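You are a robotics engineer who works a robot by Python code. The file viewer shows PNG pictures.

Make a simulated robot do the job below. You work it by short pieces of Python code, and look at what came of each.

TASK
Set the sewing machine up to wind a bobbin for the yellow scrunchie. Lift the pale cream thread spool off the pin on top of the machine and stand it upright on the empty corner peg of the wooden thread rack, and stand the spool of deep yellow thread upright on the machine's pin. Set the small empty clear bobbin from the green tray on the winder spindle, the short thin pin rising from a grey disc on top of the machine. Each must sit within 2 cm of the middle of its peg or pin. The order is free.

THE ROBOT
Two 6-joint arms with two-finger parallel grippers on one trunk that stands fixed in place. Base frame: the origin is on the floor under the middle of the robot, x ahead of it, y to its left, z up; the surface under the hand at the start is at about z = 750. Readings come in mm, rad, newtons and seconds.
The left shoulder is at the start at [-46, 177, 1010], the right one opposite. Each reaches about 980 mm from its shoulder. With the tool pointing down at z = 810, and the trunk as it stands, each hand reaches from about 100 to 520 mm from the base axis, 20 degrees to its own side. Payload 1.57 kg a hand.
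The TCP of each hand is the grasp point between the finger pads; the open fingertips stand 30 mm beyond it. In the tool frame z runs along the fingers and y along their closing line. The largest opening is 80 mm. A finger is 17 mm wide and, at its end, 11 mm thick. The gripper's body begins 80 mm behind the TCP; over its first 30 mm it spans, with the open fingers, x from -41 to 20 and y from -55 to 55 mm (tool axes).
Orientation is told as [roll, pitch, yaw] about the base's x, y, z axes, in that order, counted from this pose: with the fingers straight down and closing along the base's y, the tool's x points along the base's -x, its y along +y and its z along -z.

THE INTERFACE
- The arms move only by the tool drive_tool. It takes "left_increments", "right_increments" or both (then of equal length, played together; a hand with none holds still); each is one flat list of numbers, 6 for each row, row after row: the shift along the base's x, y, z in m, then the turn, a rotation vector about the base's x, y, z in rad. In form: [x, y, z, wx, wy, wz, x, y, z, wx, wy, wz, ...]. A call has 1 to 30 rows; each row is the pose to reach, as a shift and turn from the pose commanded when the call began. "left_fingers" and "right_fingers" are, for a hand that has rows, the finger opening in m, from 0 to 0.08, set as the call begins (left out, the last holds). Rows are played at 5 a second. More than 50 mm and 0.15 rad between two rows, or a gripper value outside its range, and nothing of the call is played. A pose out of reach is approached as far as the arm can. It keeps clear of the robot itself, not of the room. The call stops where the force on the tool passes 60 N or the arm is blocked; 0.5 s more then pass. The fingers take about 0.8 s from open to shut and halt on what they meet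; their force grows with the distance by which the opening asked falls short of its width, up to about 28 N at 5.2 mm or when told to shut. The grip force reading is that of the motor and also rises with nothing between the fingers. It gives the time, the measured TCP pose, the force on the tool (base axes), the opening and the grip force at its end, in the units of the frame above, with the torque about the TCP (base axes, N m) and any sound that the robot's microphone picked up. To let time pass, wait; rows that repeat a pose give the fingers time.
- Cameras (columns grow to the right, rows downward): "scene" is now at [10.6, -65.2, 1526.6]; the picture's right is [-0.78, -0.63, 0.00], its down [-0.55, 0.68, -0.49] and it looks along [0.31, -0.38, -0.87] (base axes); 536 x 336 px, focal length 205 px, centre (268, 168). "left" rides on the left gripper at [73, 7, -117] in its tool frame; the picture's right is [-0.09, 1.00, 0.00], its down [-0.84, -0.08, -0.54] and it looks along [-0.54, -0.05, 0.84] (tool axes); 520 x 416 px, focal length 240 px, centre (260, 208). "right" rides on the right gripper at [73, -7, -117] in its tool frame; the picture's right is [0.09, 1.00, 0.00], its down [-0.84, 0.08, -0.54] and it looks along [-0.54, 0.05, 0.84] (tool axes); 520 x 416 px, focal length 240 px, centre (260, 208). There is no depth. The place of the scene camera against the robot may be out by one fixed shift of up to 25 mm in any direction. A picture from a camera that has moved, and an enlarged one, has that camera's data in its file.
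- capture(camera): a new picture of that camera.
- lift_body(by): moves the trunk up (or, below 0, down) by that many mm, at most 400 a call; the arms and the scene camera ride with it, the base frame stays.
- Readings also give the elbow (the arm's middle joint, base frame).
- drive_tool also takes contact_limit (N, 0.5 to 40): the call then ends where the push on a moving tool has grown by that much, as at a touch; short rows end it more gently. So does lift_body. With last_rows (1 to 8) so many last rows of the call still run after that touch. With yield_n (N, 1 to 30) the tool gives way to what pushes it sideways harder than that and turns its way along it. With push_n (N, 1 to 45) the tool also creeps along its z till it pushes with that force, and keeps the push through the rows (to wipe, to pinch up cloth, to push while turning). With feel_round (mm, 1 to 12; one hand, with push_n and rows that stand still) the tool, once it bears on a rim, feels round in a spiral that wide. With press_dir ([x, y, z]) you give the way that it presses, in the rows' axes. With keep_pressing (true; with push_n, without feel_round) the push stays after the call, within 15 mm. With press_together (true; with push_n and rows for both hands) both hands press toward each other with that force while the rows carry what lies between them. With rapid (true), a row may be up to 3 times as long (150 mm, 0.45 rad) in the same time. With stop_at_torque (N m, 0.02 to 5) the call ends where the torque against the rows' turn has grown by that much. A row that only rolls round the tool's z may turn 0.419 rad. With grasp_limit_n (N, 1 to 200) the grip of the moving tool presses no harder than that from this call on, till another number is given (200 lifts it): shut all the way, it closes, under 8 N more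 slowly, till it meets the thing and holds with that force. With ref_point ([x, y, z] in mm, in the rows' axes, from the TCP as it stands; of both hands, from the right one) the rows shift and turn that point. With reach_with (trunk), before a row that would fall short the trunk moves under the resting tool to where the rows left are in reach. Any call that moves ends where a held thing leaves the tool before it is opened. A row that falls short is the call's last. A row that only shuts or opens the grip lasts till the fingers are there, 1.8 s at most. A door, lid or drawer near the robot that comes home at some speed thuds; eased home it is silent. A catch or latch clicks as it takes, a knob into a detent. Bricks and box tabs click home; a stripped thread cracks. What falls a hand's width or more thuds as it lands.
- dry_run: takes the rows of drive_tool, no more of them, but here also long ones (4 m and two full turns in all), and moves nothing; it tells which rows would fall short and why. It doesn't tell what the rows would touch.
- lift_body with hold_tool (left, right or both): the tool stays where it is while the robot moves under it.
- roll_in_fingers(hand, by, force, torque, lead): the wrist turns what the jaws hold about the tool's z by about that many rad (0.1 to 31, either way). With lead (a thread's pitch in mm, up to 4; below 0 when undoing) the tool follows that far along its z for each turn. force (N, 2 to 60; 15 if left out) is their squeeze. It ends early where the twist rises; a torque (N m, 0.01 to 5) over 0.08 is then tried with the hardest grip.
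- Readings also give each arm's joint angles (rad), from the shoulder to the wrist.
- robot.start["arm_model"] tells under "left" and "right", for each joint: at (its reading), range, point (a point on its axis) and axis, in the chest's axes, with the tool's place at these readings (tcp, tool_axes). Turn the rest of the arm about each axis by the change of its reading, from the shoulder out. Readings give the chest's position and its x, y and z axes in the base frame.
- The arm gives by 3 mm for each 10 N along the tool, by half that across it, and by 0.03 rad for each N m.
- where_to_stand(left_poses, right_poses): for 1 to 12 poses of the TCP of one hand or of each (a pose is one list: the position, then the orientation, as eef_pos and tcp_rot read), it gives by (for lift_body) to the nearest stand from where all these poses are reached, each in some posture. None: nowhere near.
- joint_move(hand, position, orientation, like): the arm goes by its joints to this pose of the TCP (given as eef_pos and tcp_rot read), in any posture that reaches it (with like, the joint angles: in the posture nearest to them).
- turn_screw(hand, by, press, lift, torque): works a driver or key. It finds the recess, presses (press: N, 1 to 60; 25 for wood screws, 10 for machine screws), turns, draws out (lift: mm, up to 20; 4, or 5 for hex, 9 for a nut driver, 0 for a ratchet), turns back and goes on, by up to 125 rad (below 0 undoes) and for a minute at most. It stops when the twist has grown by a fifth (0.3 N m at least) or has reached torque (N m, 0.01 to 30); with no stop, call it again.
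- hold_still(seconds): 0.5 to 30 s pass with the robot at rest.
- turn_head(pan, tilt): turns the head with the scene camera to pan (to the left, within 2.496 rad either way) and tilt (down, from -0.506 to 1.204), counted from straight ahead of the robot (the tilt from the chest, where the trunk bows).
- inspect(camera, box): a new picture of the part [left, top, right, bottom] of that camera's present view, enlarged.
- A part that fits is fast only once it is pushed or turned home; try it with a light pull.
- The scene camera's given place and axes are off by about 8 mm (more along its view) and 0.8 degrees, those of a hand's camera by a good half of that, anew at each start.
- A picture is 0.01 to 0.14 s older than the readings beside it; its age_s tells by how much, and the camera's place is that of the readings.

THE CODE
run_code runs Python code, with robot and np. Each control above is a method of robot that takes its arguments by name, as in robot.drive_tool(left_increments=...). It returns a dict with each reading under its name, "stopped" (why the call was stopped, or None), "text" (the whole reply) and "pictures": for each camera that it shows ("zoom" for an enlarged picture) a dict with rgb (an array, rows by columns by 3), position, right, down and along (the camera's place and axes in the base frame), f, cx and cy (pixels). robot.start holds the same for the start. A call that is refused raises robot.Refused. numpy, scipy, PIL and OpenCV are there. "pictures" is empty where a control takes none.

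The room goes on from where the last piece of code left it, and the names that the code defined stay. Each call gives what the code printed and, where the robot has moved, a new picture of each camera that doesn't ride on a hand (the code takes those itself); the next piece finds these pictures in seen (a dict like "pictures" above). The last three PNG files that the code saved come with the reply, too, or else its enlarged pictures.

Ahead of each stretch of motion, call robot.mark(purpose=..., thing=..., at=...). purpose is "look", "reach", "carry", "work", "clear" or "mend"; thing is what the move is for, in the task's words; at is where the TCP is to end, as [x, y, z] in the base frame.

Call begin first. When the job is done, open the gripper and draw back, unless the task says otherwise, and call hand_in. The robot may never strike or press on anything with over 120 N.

Request:
begin()

```text
The code runs in /workdir/runs/start0.
time: 0.0
left_eef_pos: [408.4, -63.3, 1284.9]
left_tcp_rot: [-0.001, -0.001, 0.0]
left_ft_force: [0.4, 0.8, -0.1]
left_wrist_torque: [0.01, 0.0, 0.01]
left_width: 80.0
left_grasp_force: 0.0
left_joint angles: [-0.552, 0.456, 0.0, 0.709, -0.066, 1.464, 0.555]
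left_elbow: [119.2, 97.8, 1301.0]
right_eef_pos: [296.0, -438.4, 1321.2]
right_tcp_rot: [0.001, 0.001, 0.0]
right_ft_force: [-0.6, 0.3, -0.2]
right_wrist_torque: [-0.02, 0.01, 0.01]
right_width: 80.0
right_grasp_force: 0.0
right_joint angles: [0.766, 0.187, 0.0, 0.744, 0.087, 1.48, -0.77]
right_elbow: [42.3, -222.7, 1338.8]
trunk travel left (down, up): [-291.0, 37.0]
chest position: [-76.4, 0.7, 1013.3]
chest axes: [[0.9921, 0.0002, -0.1258], [-0.0002, 1.0, 0.0], [0.1258, 0.0, 0.9921]]
head pan, tilt: [-0.894, 1.056]
at 0 s; pictures: scene
```

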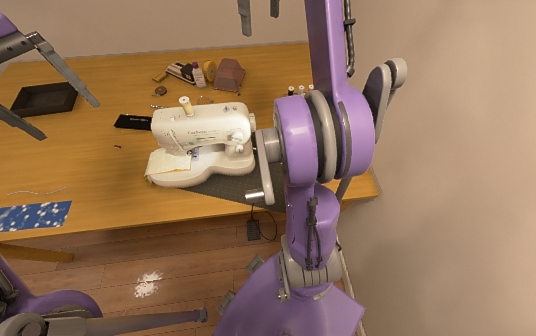

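```python
from PIL import Image
import json
print(robot.start.keys())
print(robot.start['arm_model'])
def save(p,name,scale=1):
    im=Image.fromarray(np.asarray(p['rgb']).astype(np.uint8))
    if scale!=1: im=im.resize((int(im.width*scale),int(im.height*scale)),Image.LANCZOS)
    im.save(name)
def cam(p): return {k:(np.round(p[k],3).tolist()) for k in p if k!='rgb'}
P={}
for c in ['scene','left','right']:
    r=robot.capture(camera=c)
    print(r['pictures'].keys())
    p=r['pictures'][c]; P[c+'0']=p
    print(c,cam(p))
    save(p,c+'.png',2)
```

```text
dict_keys(['stopped', 'text', 'time', 'left_eef_pos', 'left_tcp_rot', 'left_ft_force', 'left_wrist_torque', 'left_width', 'left_grasp_force', 'left_joint angles', 'left_elbow', 'right_eef_pos', 'right_tcp_rot', 'right_ft_force', 'right_wrist_torque', 'right_width', 'right_grasp_force', 'right_joint angles', 'right_elbow', 'trunk travel left (down, up)', 'chest position', 'chest axes', 'head pan, tilt', 'pictures', 'arm_model'])
{'left': {'at': [-0.55117, 0.45553, 0.0, 0.7086, -0.06632, 1.46346, 0.55501], 'range': [[-2.25147, 2.25147], [-0.90757, 1.46608], [0.0, 0.0], [0.48869, 2.9147], [-2.86234, 2.86234], [-2.00713, 2.00713], [-3.00197, 3.00197]], 'point': [[30.0, 176.6, -161.9], [30.0, 176.6, 0.0], [68.6, 152.8, 92.5], [158.6, 97.5, 308.2], [334.3, -10.5, 548.7], [419.5, -62.9, 548.7], [427.6, -62.9, 484.3]], 'axis': [[0.0, 0.0, 1.0], [0.0, 0.0, 0.0], [0.0, 0.0, 0.0], [0.0, 0.0, 0.0], [-0.8519, 0.5237, 0.0], [0.5226, 0.85, 0.0663], [-0.1257, 0.0, 0.9921]], 'slides': [False, False, False, False, False, False, False], 'tcp': [447.1, -62.9, 330.5], 'tool_axes': [[-0.9921, -0.0002, -0.1257], [-0.0002, 1.0, 0.0], [0.1257, 0.0, -0.9921]]}, 'right': {'at': [0.7662, 0.18745, 0.0, 0.74281, 0.08779, 1.47986, -0.77056], 'range':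 [[-2.25147, 2.25147], [-0.90757, 1.46608], [0.0, 0.0], [0.48869, 2.9147], [-2.86234, 2.86234], [-2.00713, 2.00713], [-3.00197, 3.00197]], 'point': [[30.0, -176.6, -161.9], [30.0, -176.6, 0.0], [43.8, -189.9, 101.2], [76.1, -220.9, 337.2], [230.5, -369.5, 570.5], [302.5, -438.9, 570.5], [310.7, -438.9, 506.0]], 'axis': [[0.0, 0.0, -1.0], [0.0, 0.0, 0.0], [0.0, 0.0, 0.0], [0.0, 0.0, 0.0], [0.7205, -0.6935, 0.0], [0.6908, 0.7177, 0.0877], [0.126, 0.0, -0.992]], 'slides': [False, False, False, False, False, False, False], 'tcp': [330.2, -438.9, 352.3], 'tool_axes': [[-0.992, -0.0002, -0.126], [-0.0002, 1.0, 0.0], [0.126, 0.0, -0.992]]}}
dict_keys(['scene'])
scene {'position': [10.6, -65.2, 1526.6], 'right': [-0.78, -0.626, 0.0], 'down': [-0.545, 0.678, -0.493], 'along': [0.309, -0.384, -0.87], 'f': 205.0, 'cx': 268.0, 'cy': 168.0, 'age_s': 0.138}
dict_keys(['left'])
left {'position': [335.7, -53.5, 1401.6], 'right': [0.092, 0.996, 0.001], 'down': [0.837, -0.078, 0.542], 'along': [0.54, -0.049, -0.84], 'f': 240.0, 'cx': 260.0, 'cy': 208.0, 'age_s': 0.108}
dict_keys(['right'])
right {'position': [223.7, -445.2, 1438.7], 'right': [-0.093, 0.996, -0.0], 'down': [0.837, 0.078, 0.541], 'along': [0.539, 0.05, -0.841], 'f': 240.0, 'cx': 260.0, 'cy': 208.0, 'age_s': 0.114}
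at 0 s; pictures: scene.png, left.png, right.png
```

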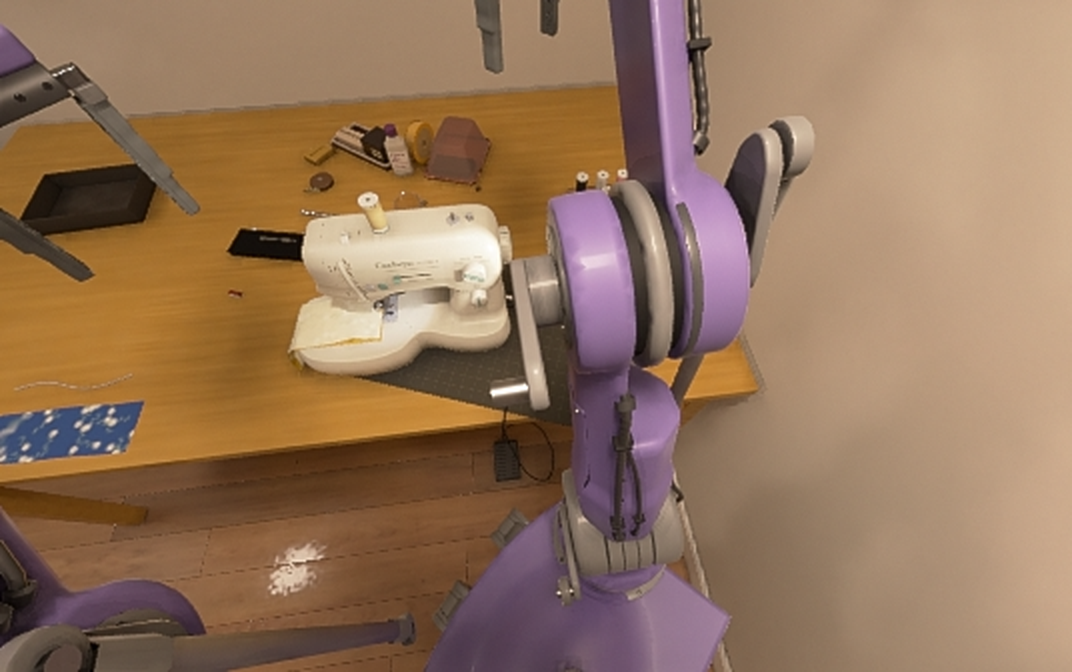

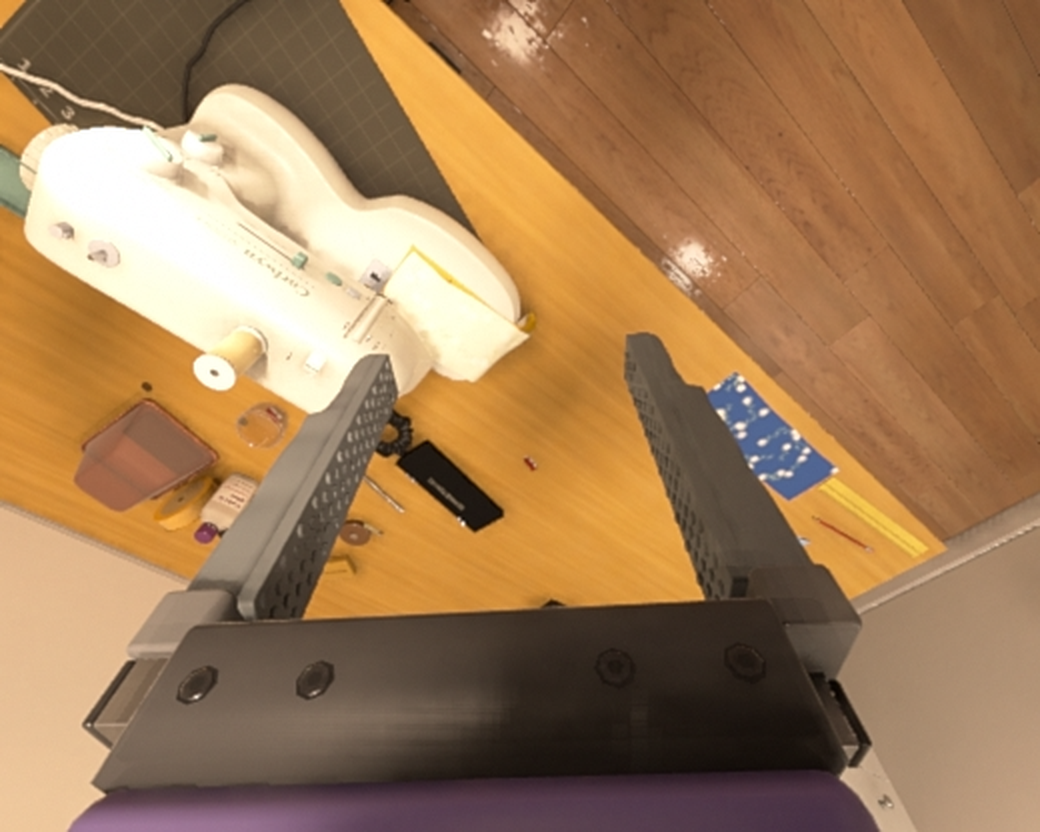

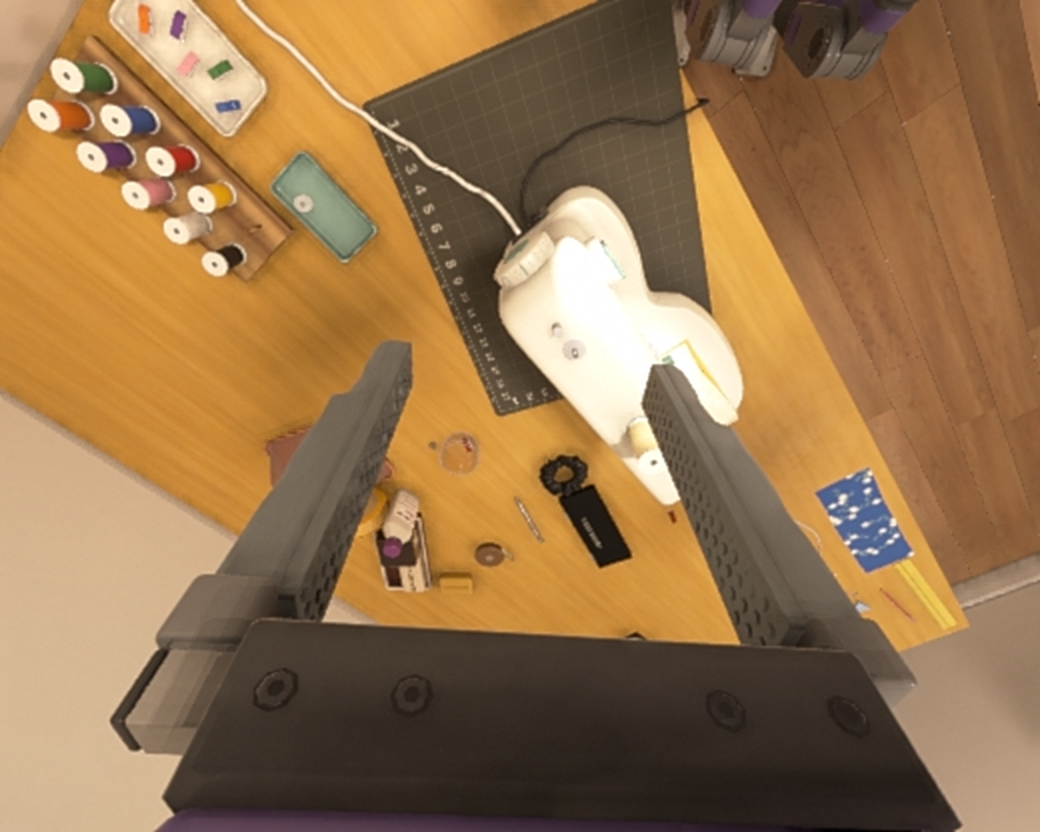

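```python
def insp(c,box,name=None):
    r=robot.inspect(camera=c,box=list(box))
    p=r['pictures']['zoom']
    if name: P[name]=p; save(p,name+'.png')
    return p
p=insp('right',[0,0,200,160],'r_rack'); print(cam(p),p['rgb'].shape)
p=insp('right',[240,110,360,260],'r_mach'); print(cam(p),p['rgb'].shape)
p=insp('left',[0,70,180,220],'l_mach'); print(cam(p),p['rgb'].shape)
```

```text
{'position': [223.7, -445.2, 1438.7], 'right': [-0.093, 0.996, -0.0], 'down': [0.837, 0.078, 0.541], 'along': [0.539, 0.05, -0.841], 'f': 624.0, 'cx': 676.0, 'cy': 540.8, 'age_s': 0.114} (416, 520, 3)
{'position': [223.7, -445.2, 1438.7], 'right': [-0.093, 0.996, -0.0], 'down': [0.837, 0.078, 0.541], 'along': [0.539, 0.05, -0.841], 'f': 665.6, 'cx': 149.1, 'cy': 271.8, 'age_s': 0.114} (416, 520, 3)
{'position': [335.7, -53.5, 1401.6], 'right': [0.092, 0.996, 0.001], 'down': [0.837, -0.078, 0.542], 'along': [0.54, -0.049, -0.84], 'f': 665.6, 'cx': 721.1, 'cy': 382.7, 'age_s': 0.108} (416, 520, 3)
at 0 s; pictures: r_rack.png, r_mach.png, l_mach.png
```

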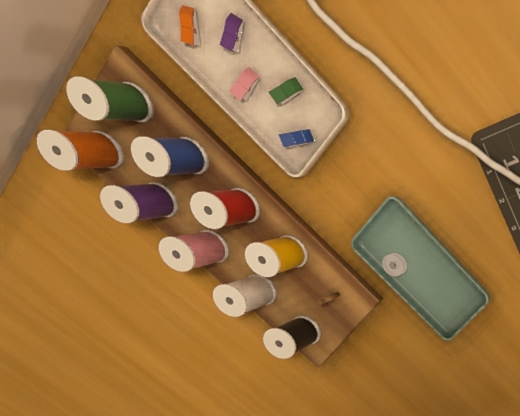

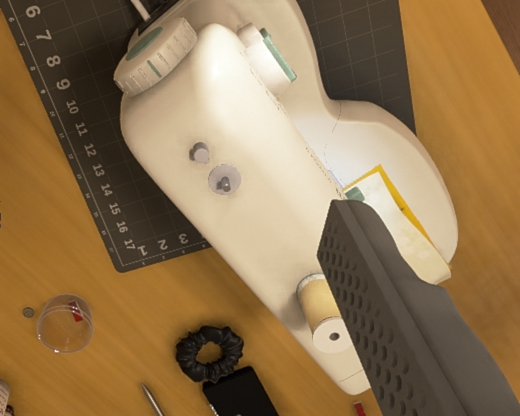

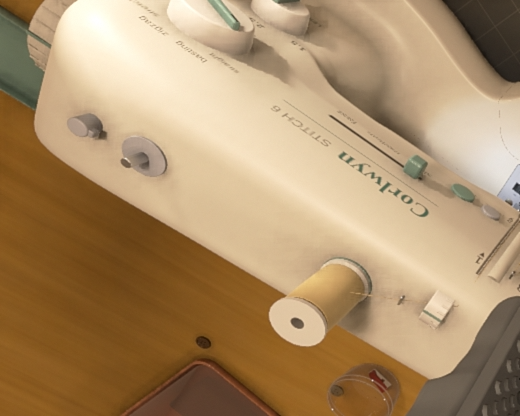

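```python
p=insp('right',[85,75,165,139],'r_peg'); 
p=insp('right',[125,70,205,134],'r_tray'); 
p=insp('left',[80,150,160,214],'l_spool'); 
for n in ['r_peg','r_tray','l_spool']: save(P[n],n+'.png',2)
```

```text
at 0 s; pictures: r_peg.png, r_tray.png, l_spool.png
```

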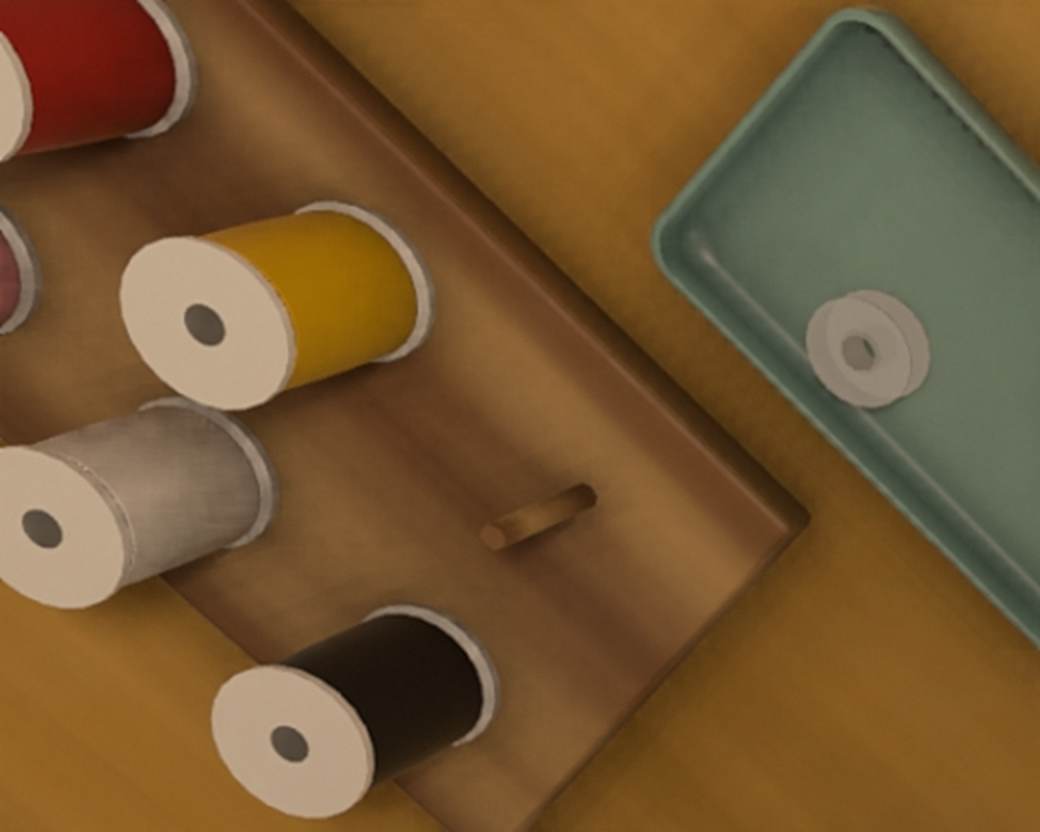

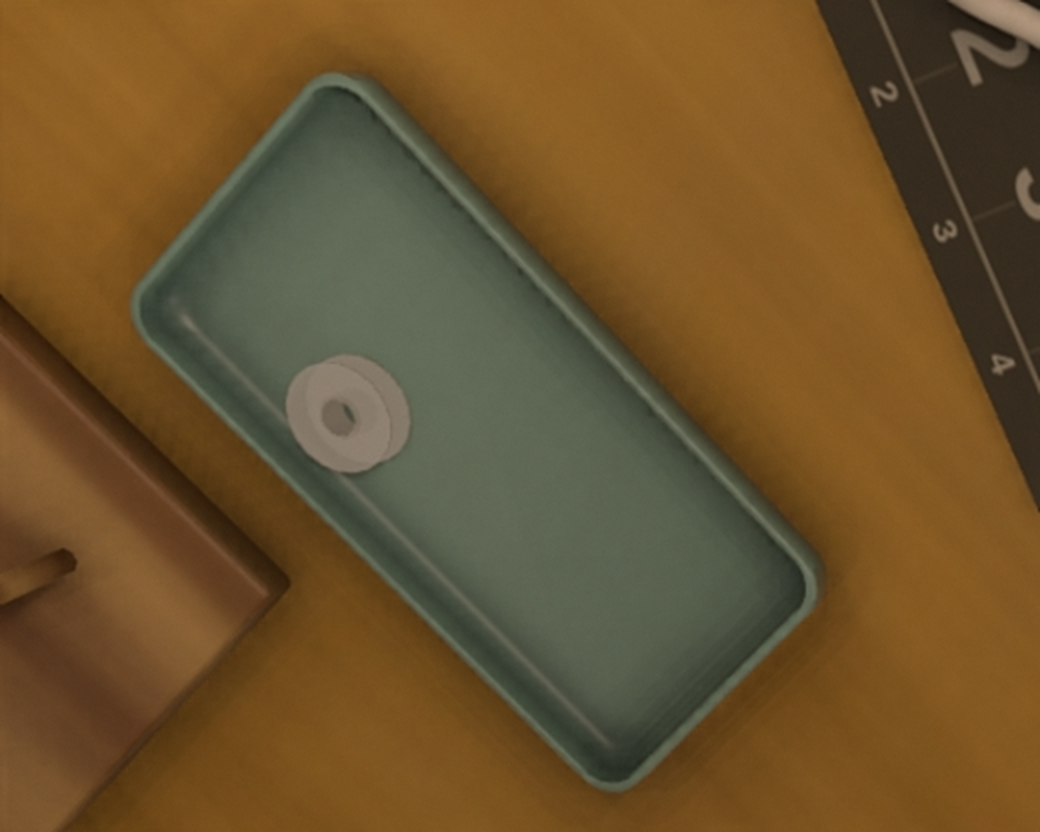

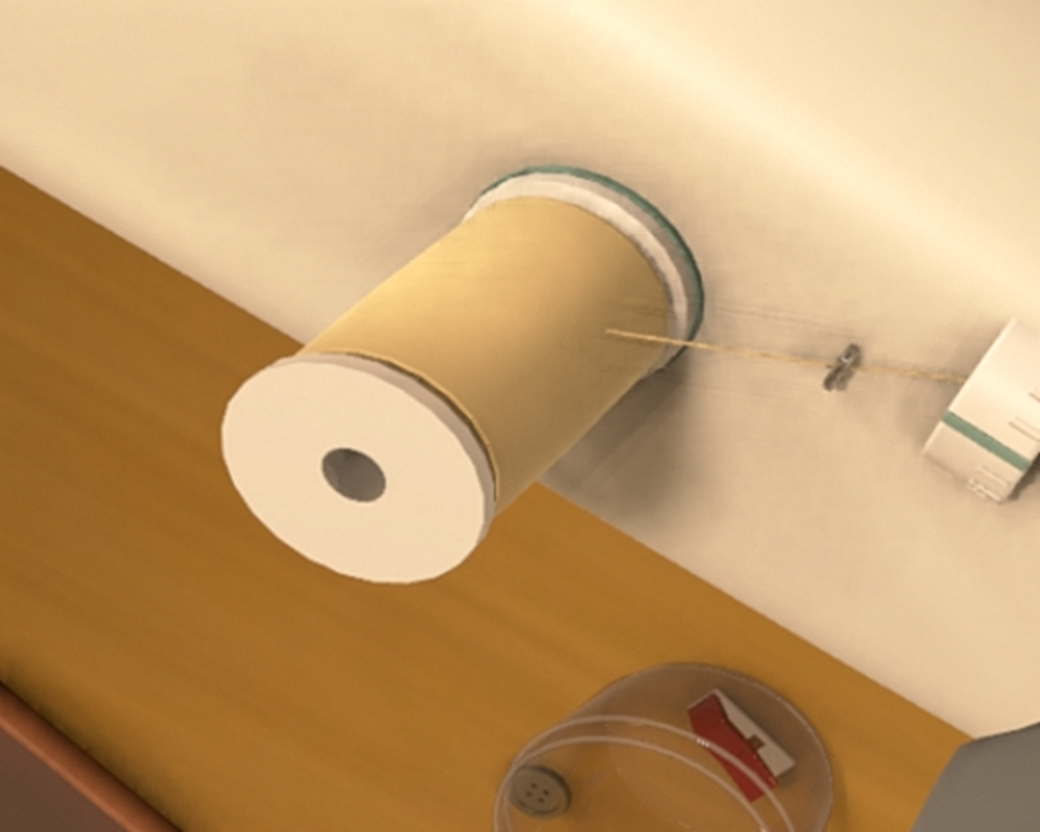

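```python
p=insp('right',[255,145,320,197],'r_wind'); 
p=insp('left',[10,90,90,154],'l_wind'); 
p=insp('scene',[165,80,265,140],'s_mach'); 
for n in ['r_wind','l_wind','s_mach']: save(P[n],n+'.png',2); print(cam(P[n]),P[n]['rgb'].shape)
```

```text
{'position': [223.7, -445.2, 1438.7], 'right': [-0.093, 0.996, -0.0], 'down': [0.837, 0.078, 0.541], 'along': [0.539, 0.05, -0.841], 'f': 1920.0, 'cx': 40.0, 'cy': 504.0, 'age_s': 0.114} (416, 520, 3)
{'position': [335.7, -53.5, 1401.6], 'right': [0.092, 0.996, 0.001], 'down': [0.837, -0.078, 0.542], 'along': [0.54, -0.049, -0.84], 'f': 1560.0, 'cx': 1625.0, 'cy': 767.0, 'age_s': 0.108} (416, 520, 3)
{'position': [10.6, -65.2, 1526.6], 'right': [-0.78, -0.626, 0.0], 'down': [-0.545, 0.678, -0.493], 'along': [0.309, -0.384, -0.87], 'f': 1099.0, 'cx': 552.1, 'cy': 478.9, 'age_s': 0.138} (336, 536, 3)
at 0 s; pictures: r_wind.png, l_wind.png, s_mach.png
```

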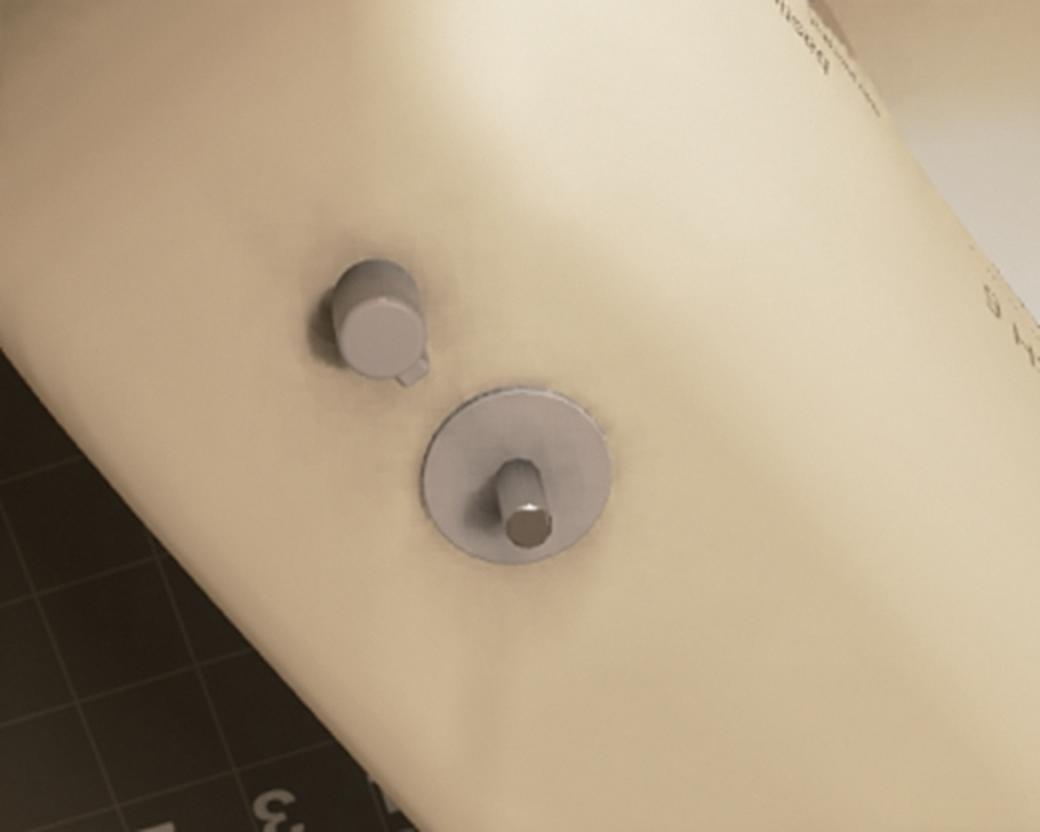

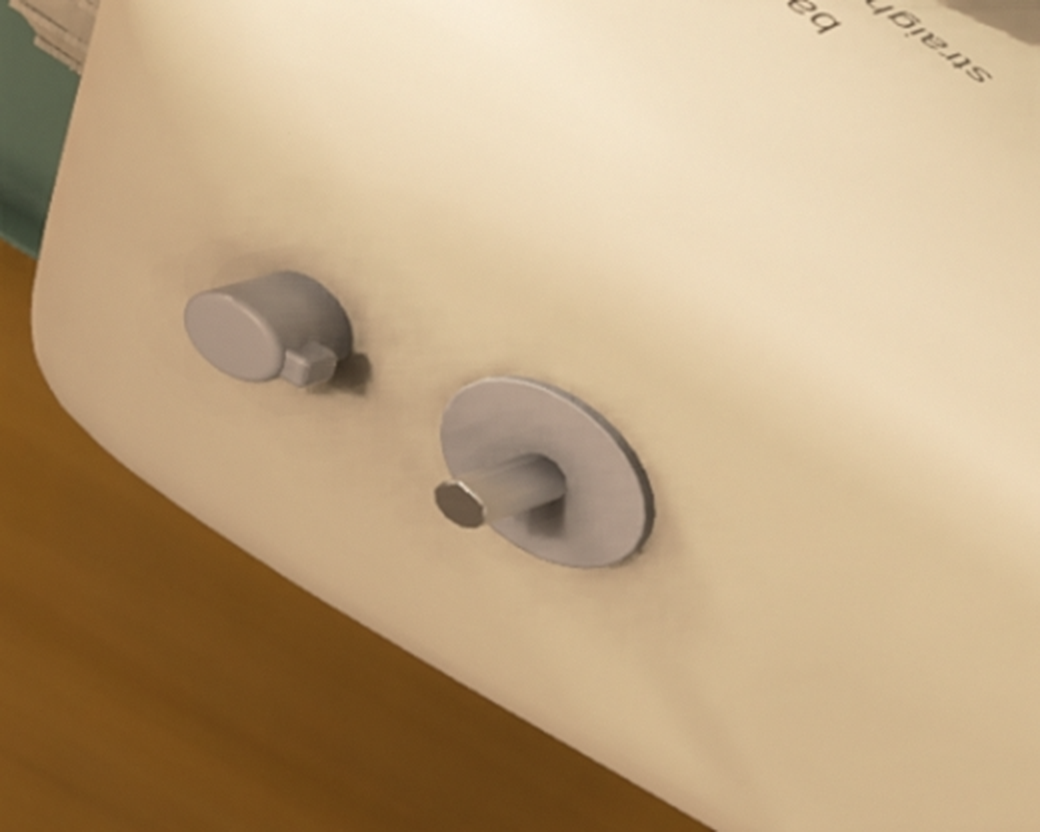

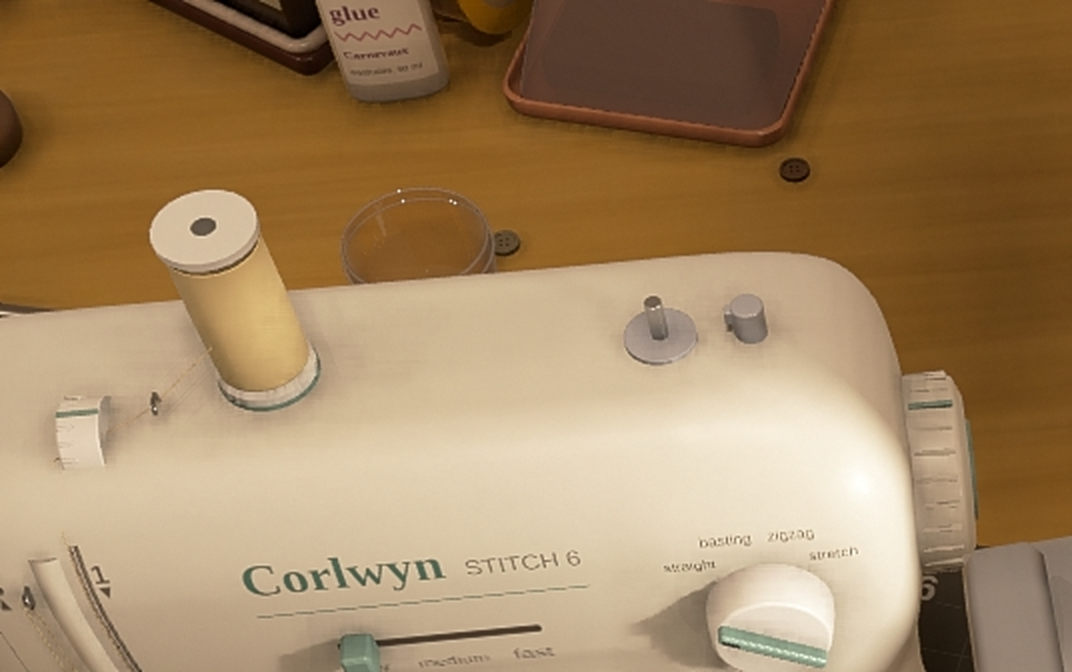

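```python
def ray(p,u,v,s=1):
    # s: display scale of picture
    u=u/s; v=v/s
    d=np.array(p['right'])*(u-p['cx'])/p['f']+np.array(p['down'])*(v-p['cy'])/p['f']+np.array(p['along'])
    return np.array(p['position'],float), d/np.linalg.norm(d)
def tri(rays):
    A=np.zeros((3,3));b=np.zeros(3)
    for o,d in rays:
        M=np.eye(3)-np.outer(d,d);A+=M;b+=M@o
    x=np.linalg.solve(A,b)
    return x,[round(float(np.linalg.norm(np.cross(x-o,d))),1) for o,d in rays]
def atz(r,z):
    o,d=r; return o+d*(z-o[2])/d[2]
def proj(p,X,s=1):
    v=np.array(X,float)-np.array(p['position'])
    z=v@np.array(p['along'])
    return np.array([p['cx']+p['f']*(v@np.array(p['right']))/z,p['cy']+p['f']*(v@np.array(p['down']))/z])*s
np.set_printoptions(precision=2,suppress=True)
print(P['r_wind']['right'],P['r_wind']['position'])
sp_top=[ray(P['r_wind'],528,526,2),ray(P['l_wind'],460,503,2),ray(P['s_mach'],653,302,2)]
sp_base=[ray(P['r_wind'],517,477,2),ray(P['l_wind'],544,472,2),ray(P['s_mach'],660,334,2)]
cr_top=[ray(P['r_mach'],334,337),ray(P['l_spool'],353,474,2),ray(P['s_mach'],203,226,2)]
stop_top=[ray(P['r_wind'],382,338,2),ray(P['l_wind'],232,336,2),ray(P['s_mach'],746,307,2)]
for n,r in [('sp_top',sp_top),('sp_base',sp_base),('cr_top',cr_top),('stop',stop_top)]:
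    print(n,tri(r),tri(r[:2]))
for z in [750,760,770,800,820]:
    print(z,'bobbin',atz(ray(P['r_tray'],338,417,2),z),'pegbase',atz(ray(P['r_peg'],583,497,2),z),'pegtop',atz(ray(P['r_peg'],493,536,2),z),'ytop',atz(ray(P['r_peg'],204,324,2),z))
```

```text
[-0.09  1.   -0.  ] [ 223.7 -445.2 1438.7]
sp_top (array([ 407.3 , -369.51, 1052.93]), [9.8, 9.6, 15.3]) (array([ 403.19, -376.65, 1043.66]), [4.1, 4.1])
sp_base (array([ 407.23, -369.41, 1040.31]), [9.9, 9.7, 15.4]) (array([ 403.13, -376.61, 1030.6 ]), [4.1, 4.1])
cr_top (array([ 488.28, -288.65, 1093.24]), [9.4, 10.9, 16.7]) (array([ 484.37, -296.  , 1086.4 ]), [4.4, 4.4])
stop (array([ 388.58, -388.17, 1048.52]), [9.8, 9.4, 15.0]) (array([ 384.29, -395.5 , 1038.95]), [4.0, 4.0])
750 bobbin [ 358.56 -723.91  750.  ] pegbase [ 392.52 -785.52  750.  ] pegtop [ 402.25 -805.96  750.  ] ytop [ 365.52 -855.68  750.  ]
760 bobbin [ 356.6  -719.87  760.  ] pegbase [ 390.07 -780.58  760.  ] pegtop [ 399.66 -800.72  760.  ] ytop [ 363.46 -849.72  760.  ]
770 bobbin [ 354.64 -715.82  770.  ] pegbase [ 387.62 -775.64  770.  ] pegtop [ 397.07 -795.49  770.  ] ytop [ 361.4  -843.76  770.  ]
800 bobbin [ 348.77 -703.68  800.  ] pegbase [ 380.27 -760.81  800.  ] pegtop [ 389.29 -779.77  800.  ] ytop [ 355.22 -825.88  800.  ]
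820 bobbin [ 344.85 -695.58  820.  ] pegbase [ 375.36 -750.93  820.  ] pegtop [ 384.1  -769.29  820.  ] ytop [ 351.1  -813.96  820.  ]
at 0 s; pictures: none, as the robot has not moved
```

```python
print([repr(float(x)) for x in P['r_wind']['right']],[repr(float(x)) for x in P['r_wind']['position']],P['r_wind']['f'],P['r_wind']['cx'])
print(robot.start['right_eef_pos'],robot.start['right_tcp_rot'])
def circ(p,pts,z,s=2):
    X=np.array([atz(ray(p,u,v,s),z)[:2] for u,v in pts])
    A=np.c_[2*X,np.ones(len(X))]; sol=np.linalg.lstsq(A,(X**2).sum(1),rcond=None)[0]
    R=np.sqrt(sol[2]+sol[0]**2+sol[1]**2)
    return sol[:2],R
print('cream top',circ(P['l_spool'],[(222,435),(310,359),(400,376),(488,500),(400,583),(290,548)],1086))
print('cream hole',circ(P['l_spool'],[(322,466),(345,448),(385,482),(362,501)],1086))
for z in [1025,1030,1035]:print('cream base',z,circ(P['l_spool'],[(470,210),(540,174),(620,200),(680,260),(697,320),(672,360)],z))
print('disc',circ(P['r_wind'],[(423,477),(520,390),(611,470),(515,565)],1031))
print('spindle',circ(P['r_wind'],[(505,526),(528,504),(551,526),(528,548)],1044))
for z in [810,820,830]:
    print('yellow top',z,circ(P['r_peg'],[(121,292),(180,238),(260,270),(292,350),(240,408),(160,378)],z))
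for z in [755,765,775]:
    print('yellow base',z,circ(P['r_peg'],[(300,208),(345,203),(400,230),(435,295),(420,345),(390,361)],z))
print('bobbin',circ(P['r_tray'],[(286,410),(335,362),(391,425),(345,472)],763), circ(P['r_tray'],[(321,417),(338,399),(355,418),(339,435)],763))
print('peg',circ(P['r_peg'],[(480,536),(493,523),(506,536),(494,550)],800))
tops=dict(green=(85,98),orange=(56,149),blue=(150,157),purple=(119,204),red=(209,209),pink=(177,253),yellow=(263,257),white=(231,298),black=(279,343))
for k,v in tops.items(): print(k,atz(ray(P['r_rack'],*v),820))
print('tray',[atz(ray(P['r_tray'],u,v,2),768) for u,v in [(335,62),(122,305),(610,802),(828,588)]])
for pose in [[484,-296,1080,0,0,0],[484,-296,1180,0,0,0],[380,-770,810,0,0,0],[350,-815,810,0,0,0],[356,-720,780,0,0,0],[356,-720,780,0,0,-0.8],[350,-815,810,0,0,-0.8]]:
    r=robot.where_to_stand(right_poses=[pose]); print(pose,r['text'])
```

```text
['-0.0926', '0.9957', '-0.0004'] ['223.7', '-445.2', '1438.7'] 1920.0 40.0
[296.0, -438.4, 1321.2] [0.001, 0.001, 0.0]
cream top (array([ 479.69, -293.1 ]), np.float64(14.522576108006962))
cream hole (array([ 479.94, -293.58]), np.float64(3.3926168443247495))
cream base 1025 (array([ 483.12, -298.47]), np.float64(14.734093635008083))
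cream base 1030 (array([ 481.16, -295.21]), np.float64(14.53847369828344))
cream base 1035 (array([ 479.21, -291.96]), np.float64(14.342853761515759))
disc (array([ 407.58, -377.42]), np.float64(10.990361603114714))
spindle (array([ 407.39, -377.43]), np.float64(2.672649723801115))
yellow top 810 (array([ 353.01, -819.22]), np.float64(15.06370464037518))
yellow top 820 (array([ 350.95, -813.27]), np.float64(14.824103803112035))
yellow top 830 (array([ 348.89, -807.32]), np.float64(14.58450296582992))
yellow base 755 (array([ 353.58, -819.97]), np.float64(14.844192206923367))
yellow base 765 (array([ 351.68, -814.49]), np.float64(14.62707662686652))
yellow base 775 (array([ 349.78, -809.  ]), np.float64(14.409961046839085))
bobbin (array([ 356.05, -718.55]), np.float64(10.309477357372712)) (array([ 356.  , -718.67]), np.float64(3.4071154423659666))
peg (array([ 389.37, -779.76]), np.float64(2.575753239530731))
green [ 240.09 -924.48  820.  ]
orange [ 278.83 -963.36  820.  ]
blue [ 277.46 -886.79  820.  ]
purple [ 316.35 -926.5   820.  ]
red [ 313.06 -849.24  820.  ]
pink [ 352.39 -889.25  820.  ]
yellow [ 348.58 -812.24  820.  ]
white [ 387.98 -851.7   820.  ]
black [ 426.86 -817.11  820.  ]
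tray [array([ 292.01, -707.76,  768.  ]), array([ 338.29, -755.61,  768.  ]), array([ 426.76, -670.66,  768.  ]), array([ 378.76, -621.67,  768.  ])]
[484, -296, 1080, 0, 0, 0] by: 0.0
[484, -296, 1180, 0, 0, 0] by: 0.0
[380, -770, 810, 0, 0, 0] by: None
[350, -815, 810, 0, 0, 0] by: None
[356, -720, 780, 0, 0, 0] by: 0.0
[356, -720, 780, 0, 0, -0.8] by: 0.0
[350, -815, 810, 0, 0, -0.8] by: None
at 0 s; pictures: scene
```

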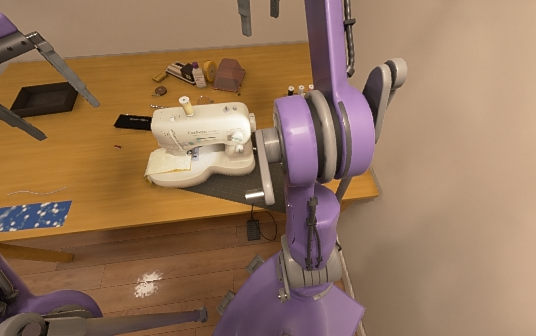

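```python
for nm,pos in [('peg',[385,-770,800]),('peghi',[385,-770,880]),('yel',[352,-815,800]),('yelhi',[352,-815,880]),('cream',[484,-296,1065]),('creamhi',[484,-296,1150]),('spin',[403,-377,1050]),('bob',[356,-720,775])]:
    out=[]
    for t in [0,10,20,25,30,40,50]:
        for yaw in [-0.8]:
            r=robot.where_to_stand(right_poses=[pos+[0,-np.radians(t),yaw]]); out.append((t,r['text'].strip()))
    print(nm,out)
print(r.keys())
```

```text
peg [(0, 'by: None'), (10, 'by: 0.0'), (20, 'by: 0.0'), (25, 'by: 0.0'), (30, 'by: 0.0'), (40, 'by: 0.0'), (50, 'by: 0.0')]
peghi [(0, 'by: None'), (10, 'by: 0.0'), (20, 'by: 0.0'), (25, 'by: 0.0'), (30, 'by: 0.0'), (40, 'by: 0.0'), (50, 'by: 0.0')]
yel [(0, 'by: None'), (10, 'by: 0.0'), (20, 'by: 0.0'), (25, 'by: 0.0'), (30, 'by: 0.0'), (40, 'by: 0.0'), (50, 'by: 0.0')]
yelhi [(0, 'by: None'), (10, 'by: 0.0'), (20, 'by: 0.0'), (25, 'by: 0.0'), (30, 'by: 0.0'), (40, 'by: 0.0'), (50, 'by: 0.0')]
cream [(0, 'by: 0.0'), (10, 'by: 0.0'), (20, 'by: 0.0'), (25, 'by: 0.0'), (30, 'by: 0.0'), (40, 'by: 0.0'), (50, 'by: 0.0')]
creamhi [(0, 'by: 0.0'), (10, 'by: 0.0'), (20, 'by: 0.0'), (25, 'by: 0.0'), (30, 'by: 0.0'), (40, 'by: 0.0'), (50, 'by: 0.0')]
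spin [(0, 'by: 0.0'), (10, 'by: 0.0'), (20, 'by: 0.0'), (25, 'by: 0.0'), (30, 'by: 0.0'), (40, 'by: 0.0'), (50, 'by: 0.0')]
bob [(0, 'by: 0.0'), (10, 'by: 0.0'), (20, 'by: 0.0'), (25, 'by: 0.0'), (30, 'by: 0.0'), (40, 'by: 0.0'), (50, 'by: 0.0')]
dict_keys(['stopped', 'text', 'by', 'pictures'])
at 0 s; pictures: scene
```

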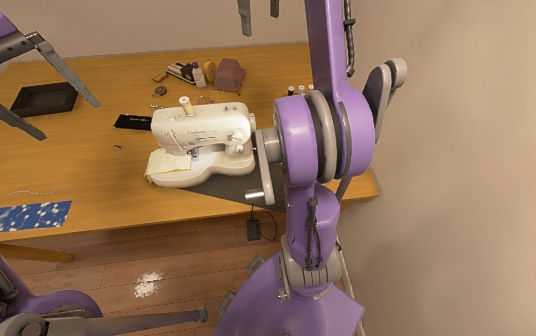

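```python
from scipy.spatial.transform import Rotation as Rot
from PIL import ImageDraw
R0=np.diag([-1.,1,-1])
def Rtool(rpy): return Rot.from_euler('xyz',rpy).as_matrix()@R0
st=robot.start
T0=np.array(st['right_eef_pos']);Rt=Rtool(st['right_tcp_rot'])
p=P['right0']
Rc=np.array([p['right'],p['down'],p['along']]).T
print('cam in tool',Rt.T@(np.array(p['position'])-T0)); print(np.round(Rt.T@Rc,4).tolist())
for nm,box in [('r_f1',[140,155,240,235]),('r_f2',[295,165,395,245]),('r_f3',[50,140,470,416])]:
    q=insp('right',box,nm)
    im=Image.fromarray(q['rgb']).resize((1040,832),Image.LANCZOS);d=ImageDraw.Draw(im)
    for y in [-51,-40,40,51]:
        for x in [-8.5,8.5]:
            for z in [30,0,-30]:
                u,v=proj(q,T0+Rt@np.array([x,y,z]),2); d.ellipse([u-3,v-3,u+3,v+3],fill='red' if z==30 else 'cyan')
    im.save(nm+'.png')
```

```text
cam in tool [  72.42   -6.68 -117.43]
[[0.0926, -0.8368, -0.5397], [0.9957, 0.0785, 0.0489], [0.0015, -0.542, 0.8405]]
at 0 s; pictures: r_f1.png, r_f2.png, r_f3.png
```

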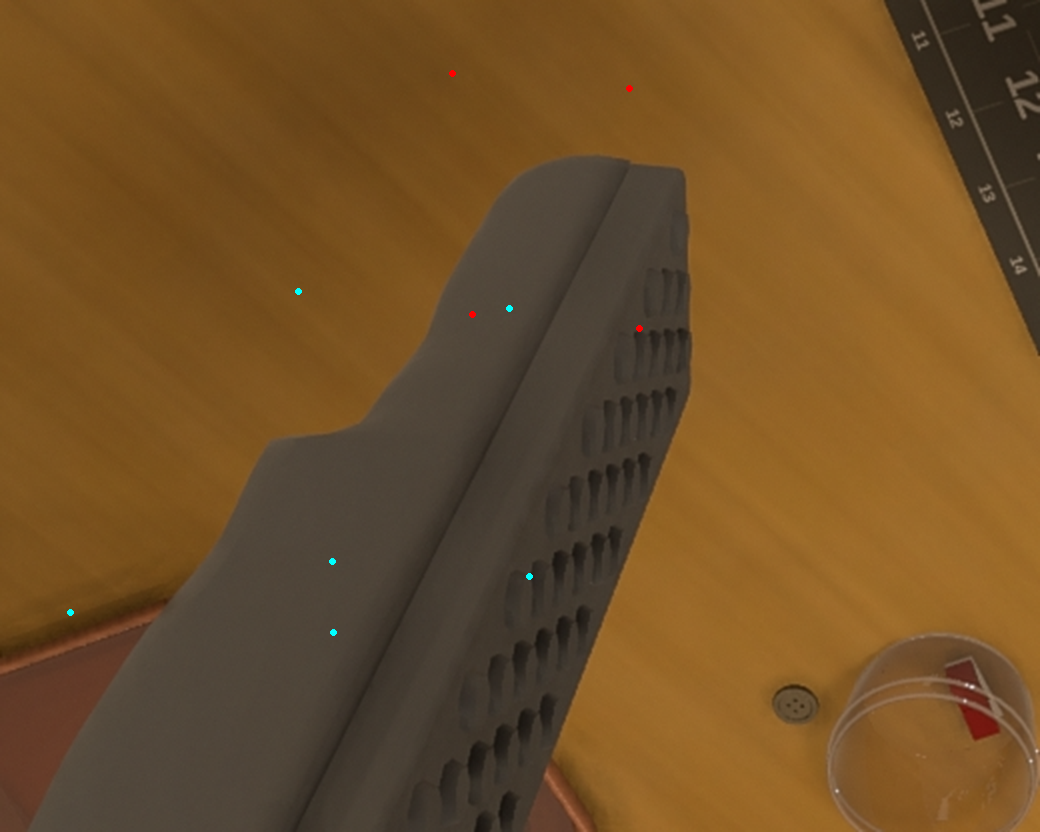

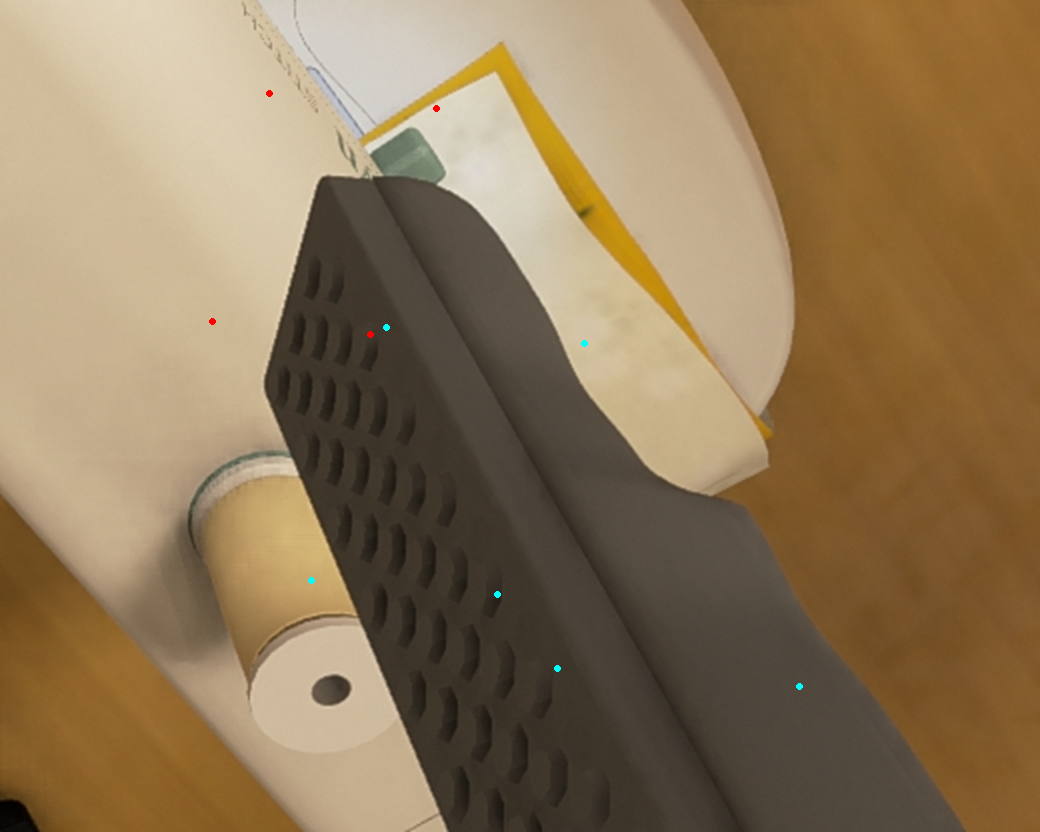

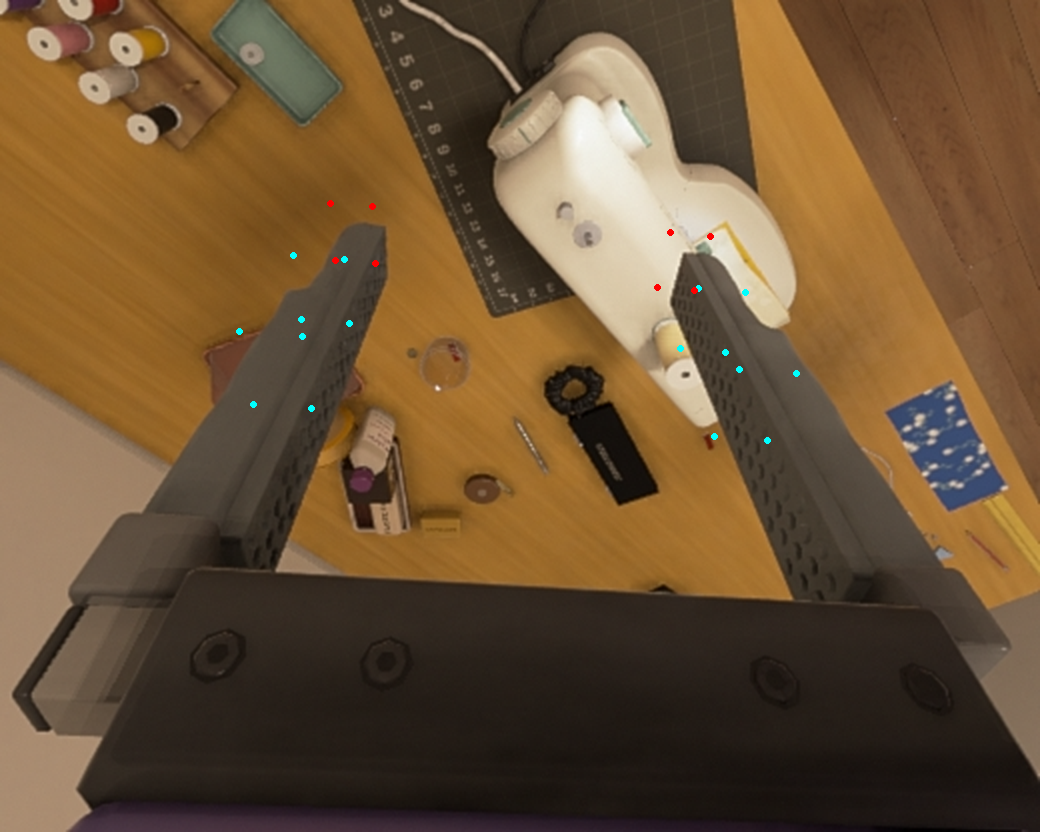

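```python
from scipy.spatial.transform import Slerp
from scipy.interpolate import CubicSpline, PchipInterpolator
S={'p':T0.copy(),'R':Rtool([0,0,0]),'last':st}
def ori(tilt,yaw): return Rtool([0,-np.radians(tilt),np.radians(yaw)])
def meas(r=None):
    r=r or S['last']; return np.array(r['right_eef_pos'],float),Rtool(r['right_tcp_rot'])
def rows_of(poses):
    out=[]
    for p,R in poses:
        out+=list((np.array(p)-S['p'])/1000)+list(Rot.from_matrix(R@S['R'].T).as_rotvec())
    return [float(x) for x in out]
def path(pts,R1=None,step=35,astep=0.1,nmin=2,rot_span=(0,1),blend=30):
    """polyline through pts with rounded corners, eased in time"""
    R1=S['R'] if R1 is None else R1
    W=[S['p']]+[np.array(x,float) for x in pts]
    dense=[W[0]]
    for i in range(1,len(W)-1):
        a,b,c=W[i-1],W[i],W[i+1]
        bl=blend[i-1] if hasattr(blend,'__len__') else blend
        la=min(bl,np.linalg.norm(b-a)*(0.5 if i>1 else 1));lc=min(bl,np.linalg.norm(c-b)*(0.5 if i<len(W)-2 else 1))
        s=b+(a-b)/np.linalg.norm(a-b)*la;e=b+(c-b)/np.linalg.norm(c-b)*lc
        for t in np.linspace(0,1,15): dense.append((1-t)**2*s+2*t*(1-t)*b+t*t*e)
    dense.append(W[-1]);dense=np.array(dense)
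    L=np.r_[0,np.cumsum(np.linalg.norm(np.diff(dense,axis=0),axis=1))]
    rv=Rot.from_matrix(R1@S['R'].T).as_rotvec();ang=np.linalg.norm(rv)
    n=int(max(nmin,np.ceil(1.3*L[-1]/step),np.ceil(1.3*ang/(rot_span[1]-rot_span[0])/astep)));n=min(n,30)
    tt=np.linspace(0,1,401);v=np.minimum(1,np.minimum(tt,1-tt)/0.23+0.05);ss=np.cumsum(v);ss=(ss-ss[0])/(ss[-1]-ss[0])
    poses=[]
    for k in range(1,n+1):
        s=np.interp(k/n,tt,ss)
        p=np.array([np.interp(s*L[-1],L,dense[:,j]) for j in range(3)])
        w=np.clip((s-rot_span[0])/(rot_span[1]-rot_span[0]),0,1)
        poses.append((p,Rot.from_rotvec(rv*w).as_matrix()@S['R']))
    return poses
def brief(r):
    print('t',r['time'],'stopped',r['stopped'],'pos',r['right_eef_pos'],'rot',r['right_tcp_rot'],'F',r['right_ft_force'],'T',r['right_wrist_torque'],'w',r['right_width'],'g',r['right_grasp_force'])
def play(poses,fingers=None,full=False,**kw):
    if fingers is not None: kw['right_fingers']=fingers/1000
    r=robot.drive_tool(right_increments=rows_of(poses),**kw)
    S['last']=r
    if r['stopped'] or 'push_n' in kw: S['p'],S['R']=meas(r)[0],poses[-1][1]
    else: S['p'],S['R']=np.array(poses[-1][0],float),poses[-1][1]
    if full or r['stopped']: print(r['text'])
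    else: brief(r)
    return r
def dry(poses):
    r=robot.dry_run(right_increments=rows_of(poses)); print(len(poses),'rows:',r['text'])
TILT=20
Rm=ori(TILT,-15)
cream=np.array([485.,-297,1086])
C=cream-[0,0,15]
pre=C-90*Rm[:,2]
ps=path([pre],Rm); dry(ps); print(pre)
robot.mark(purpose='reach',thing='pale cream thread spool',at=[float(x) for x in C-15*Rm[:,2]])
r=play(ps,fingers=52,full=True)
P['v1']=robot.capture(camera='right')['pictures']['right'];save(P['v1'],'v1.png',2);print(cam(P['v1']))
```

```text
11 rows: every row is in reach
[ 455.27 -289.03 1155.57]
time: 2.6
left_eef_pos: [408.4, -63.3, 1284.9]
left_tcp_rot: [-0.001, -0.001, 0.0]
left_ft_force: [-0.6, -0.5, -0.4]
left_wrist_torque: [-0.01, 0.01, 0.04]
left_width: 80.0
left_grasp_force: 0.0
left_joint angles: [-0.552, 0.456, 0.0, 0.709, -0.066, 1.463, 0.555]
left_elbow: [119.7, 96.1, 1297.8]
right_eef_pos: [454.5, -288.2, 1154.4]
right_tcp_rot: [0.002, -0.347, -0.258]
right_ft_force: [0.3, -0.1, -0.4]
right_wrist_torque: [0.0, -0.01, 0.01]
right_width: 52.0
right_grasp_force: 0.0
right_joint angles: [0.243, -0.054, 0.0, 1.379, 0.028, 1.101, 0.016]
right_elbow: [-21.3, -170.2, 1350.8]
right joints allow a turn about the tool's z of: [2.967, -2.967]
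trunk travel left (down, up): [-291.0, 37.0]
chest position: [-76.4, 0.7, 1013.3]
chest axes: [[0.9921, 0.0, -0.1258], [0.0, 1.0, 0.0], [0.1258, 0.0, 0.9921]]
head pan, tilt: [-0.894, 1.056]
{'position': [347.9, -268.3, 1240.0], 'right': [0.171, 0.985, -0.03], 'down': [0.602, -0.08, 0.794], 'along': [0.78, -0.154, -0.607], 'f': 240.0, 'cx': 260.0, 'cy': 208.0, 'age_s': 0.124}
at 3 s; pictures: scene, v1.png
```

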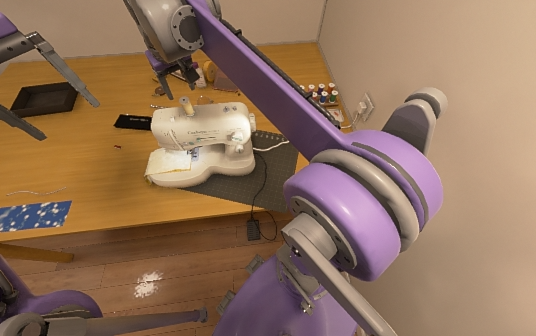

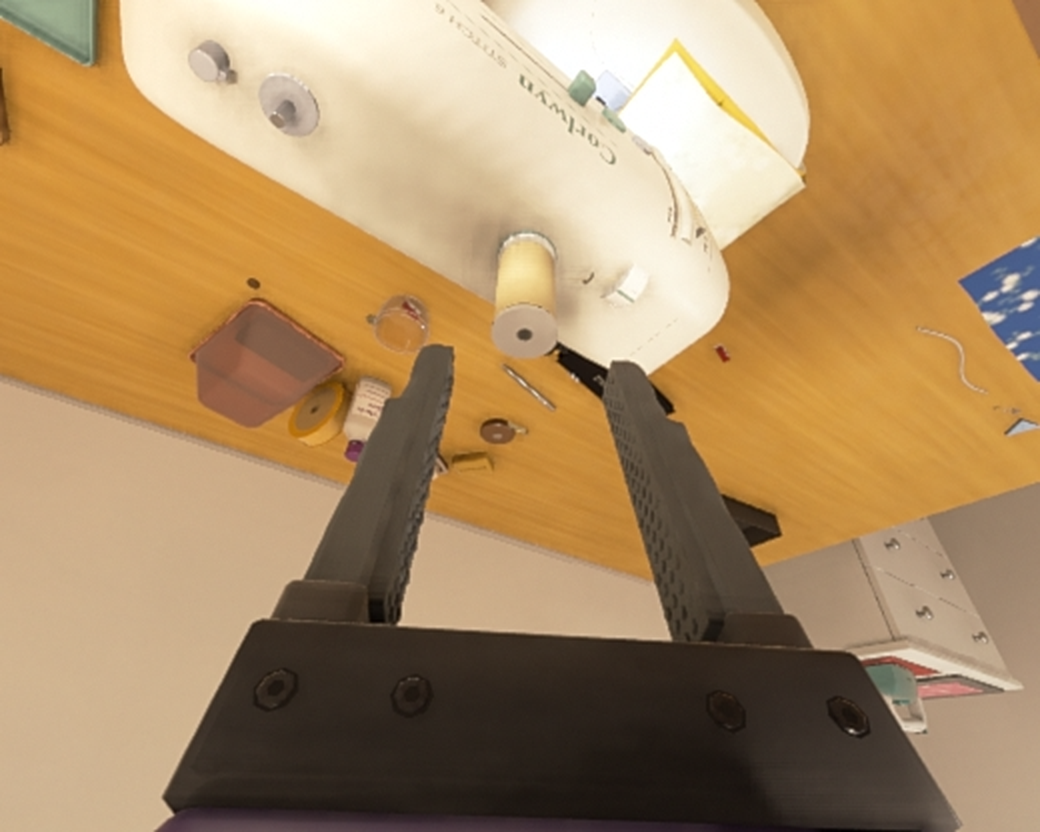

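```python
def zoom(name,u,v,w=80,c='right'):
    h=w*0.8
    l=float(np.clip(u-w/2,0,520-w));t=float(np.clip(v-h/2,0,416-h))
    q=insp(c,[int(round(l)),int(round(t)),int(round(l))+int(w),int(round(t))+int(h)]);P[name]=q;save(q,name+'.png',2);return q
zoom('v1_wind',128,45,90);zoom('v1_sp',262,148,90);zoom('v1_f',265,185,130)
zoom('v1_btn',160,150,100)
import os
for n in ['v1_wind','v1_sp','v1_f']: save(P[n],n+'.png',2)
os.remove('v1_btn.png')
```

```text
at 3 s; pictures: v1_wind.png, v1_sp.png, v1_f.png
```

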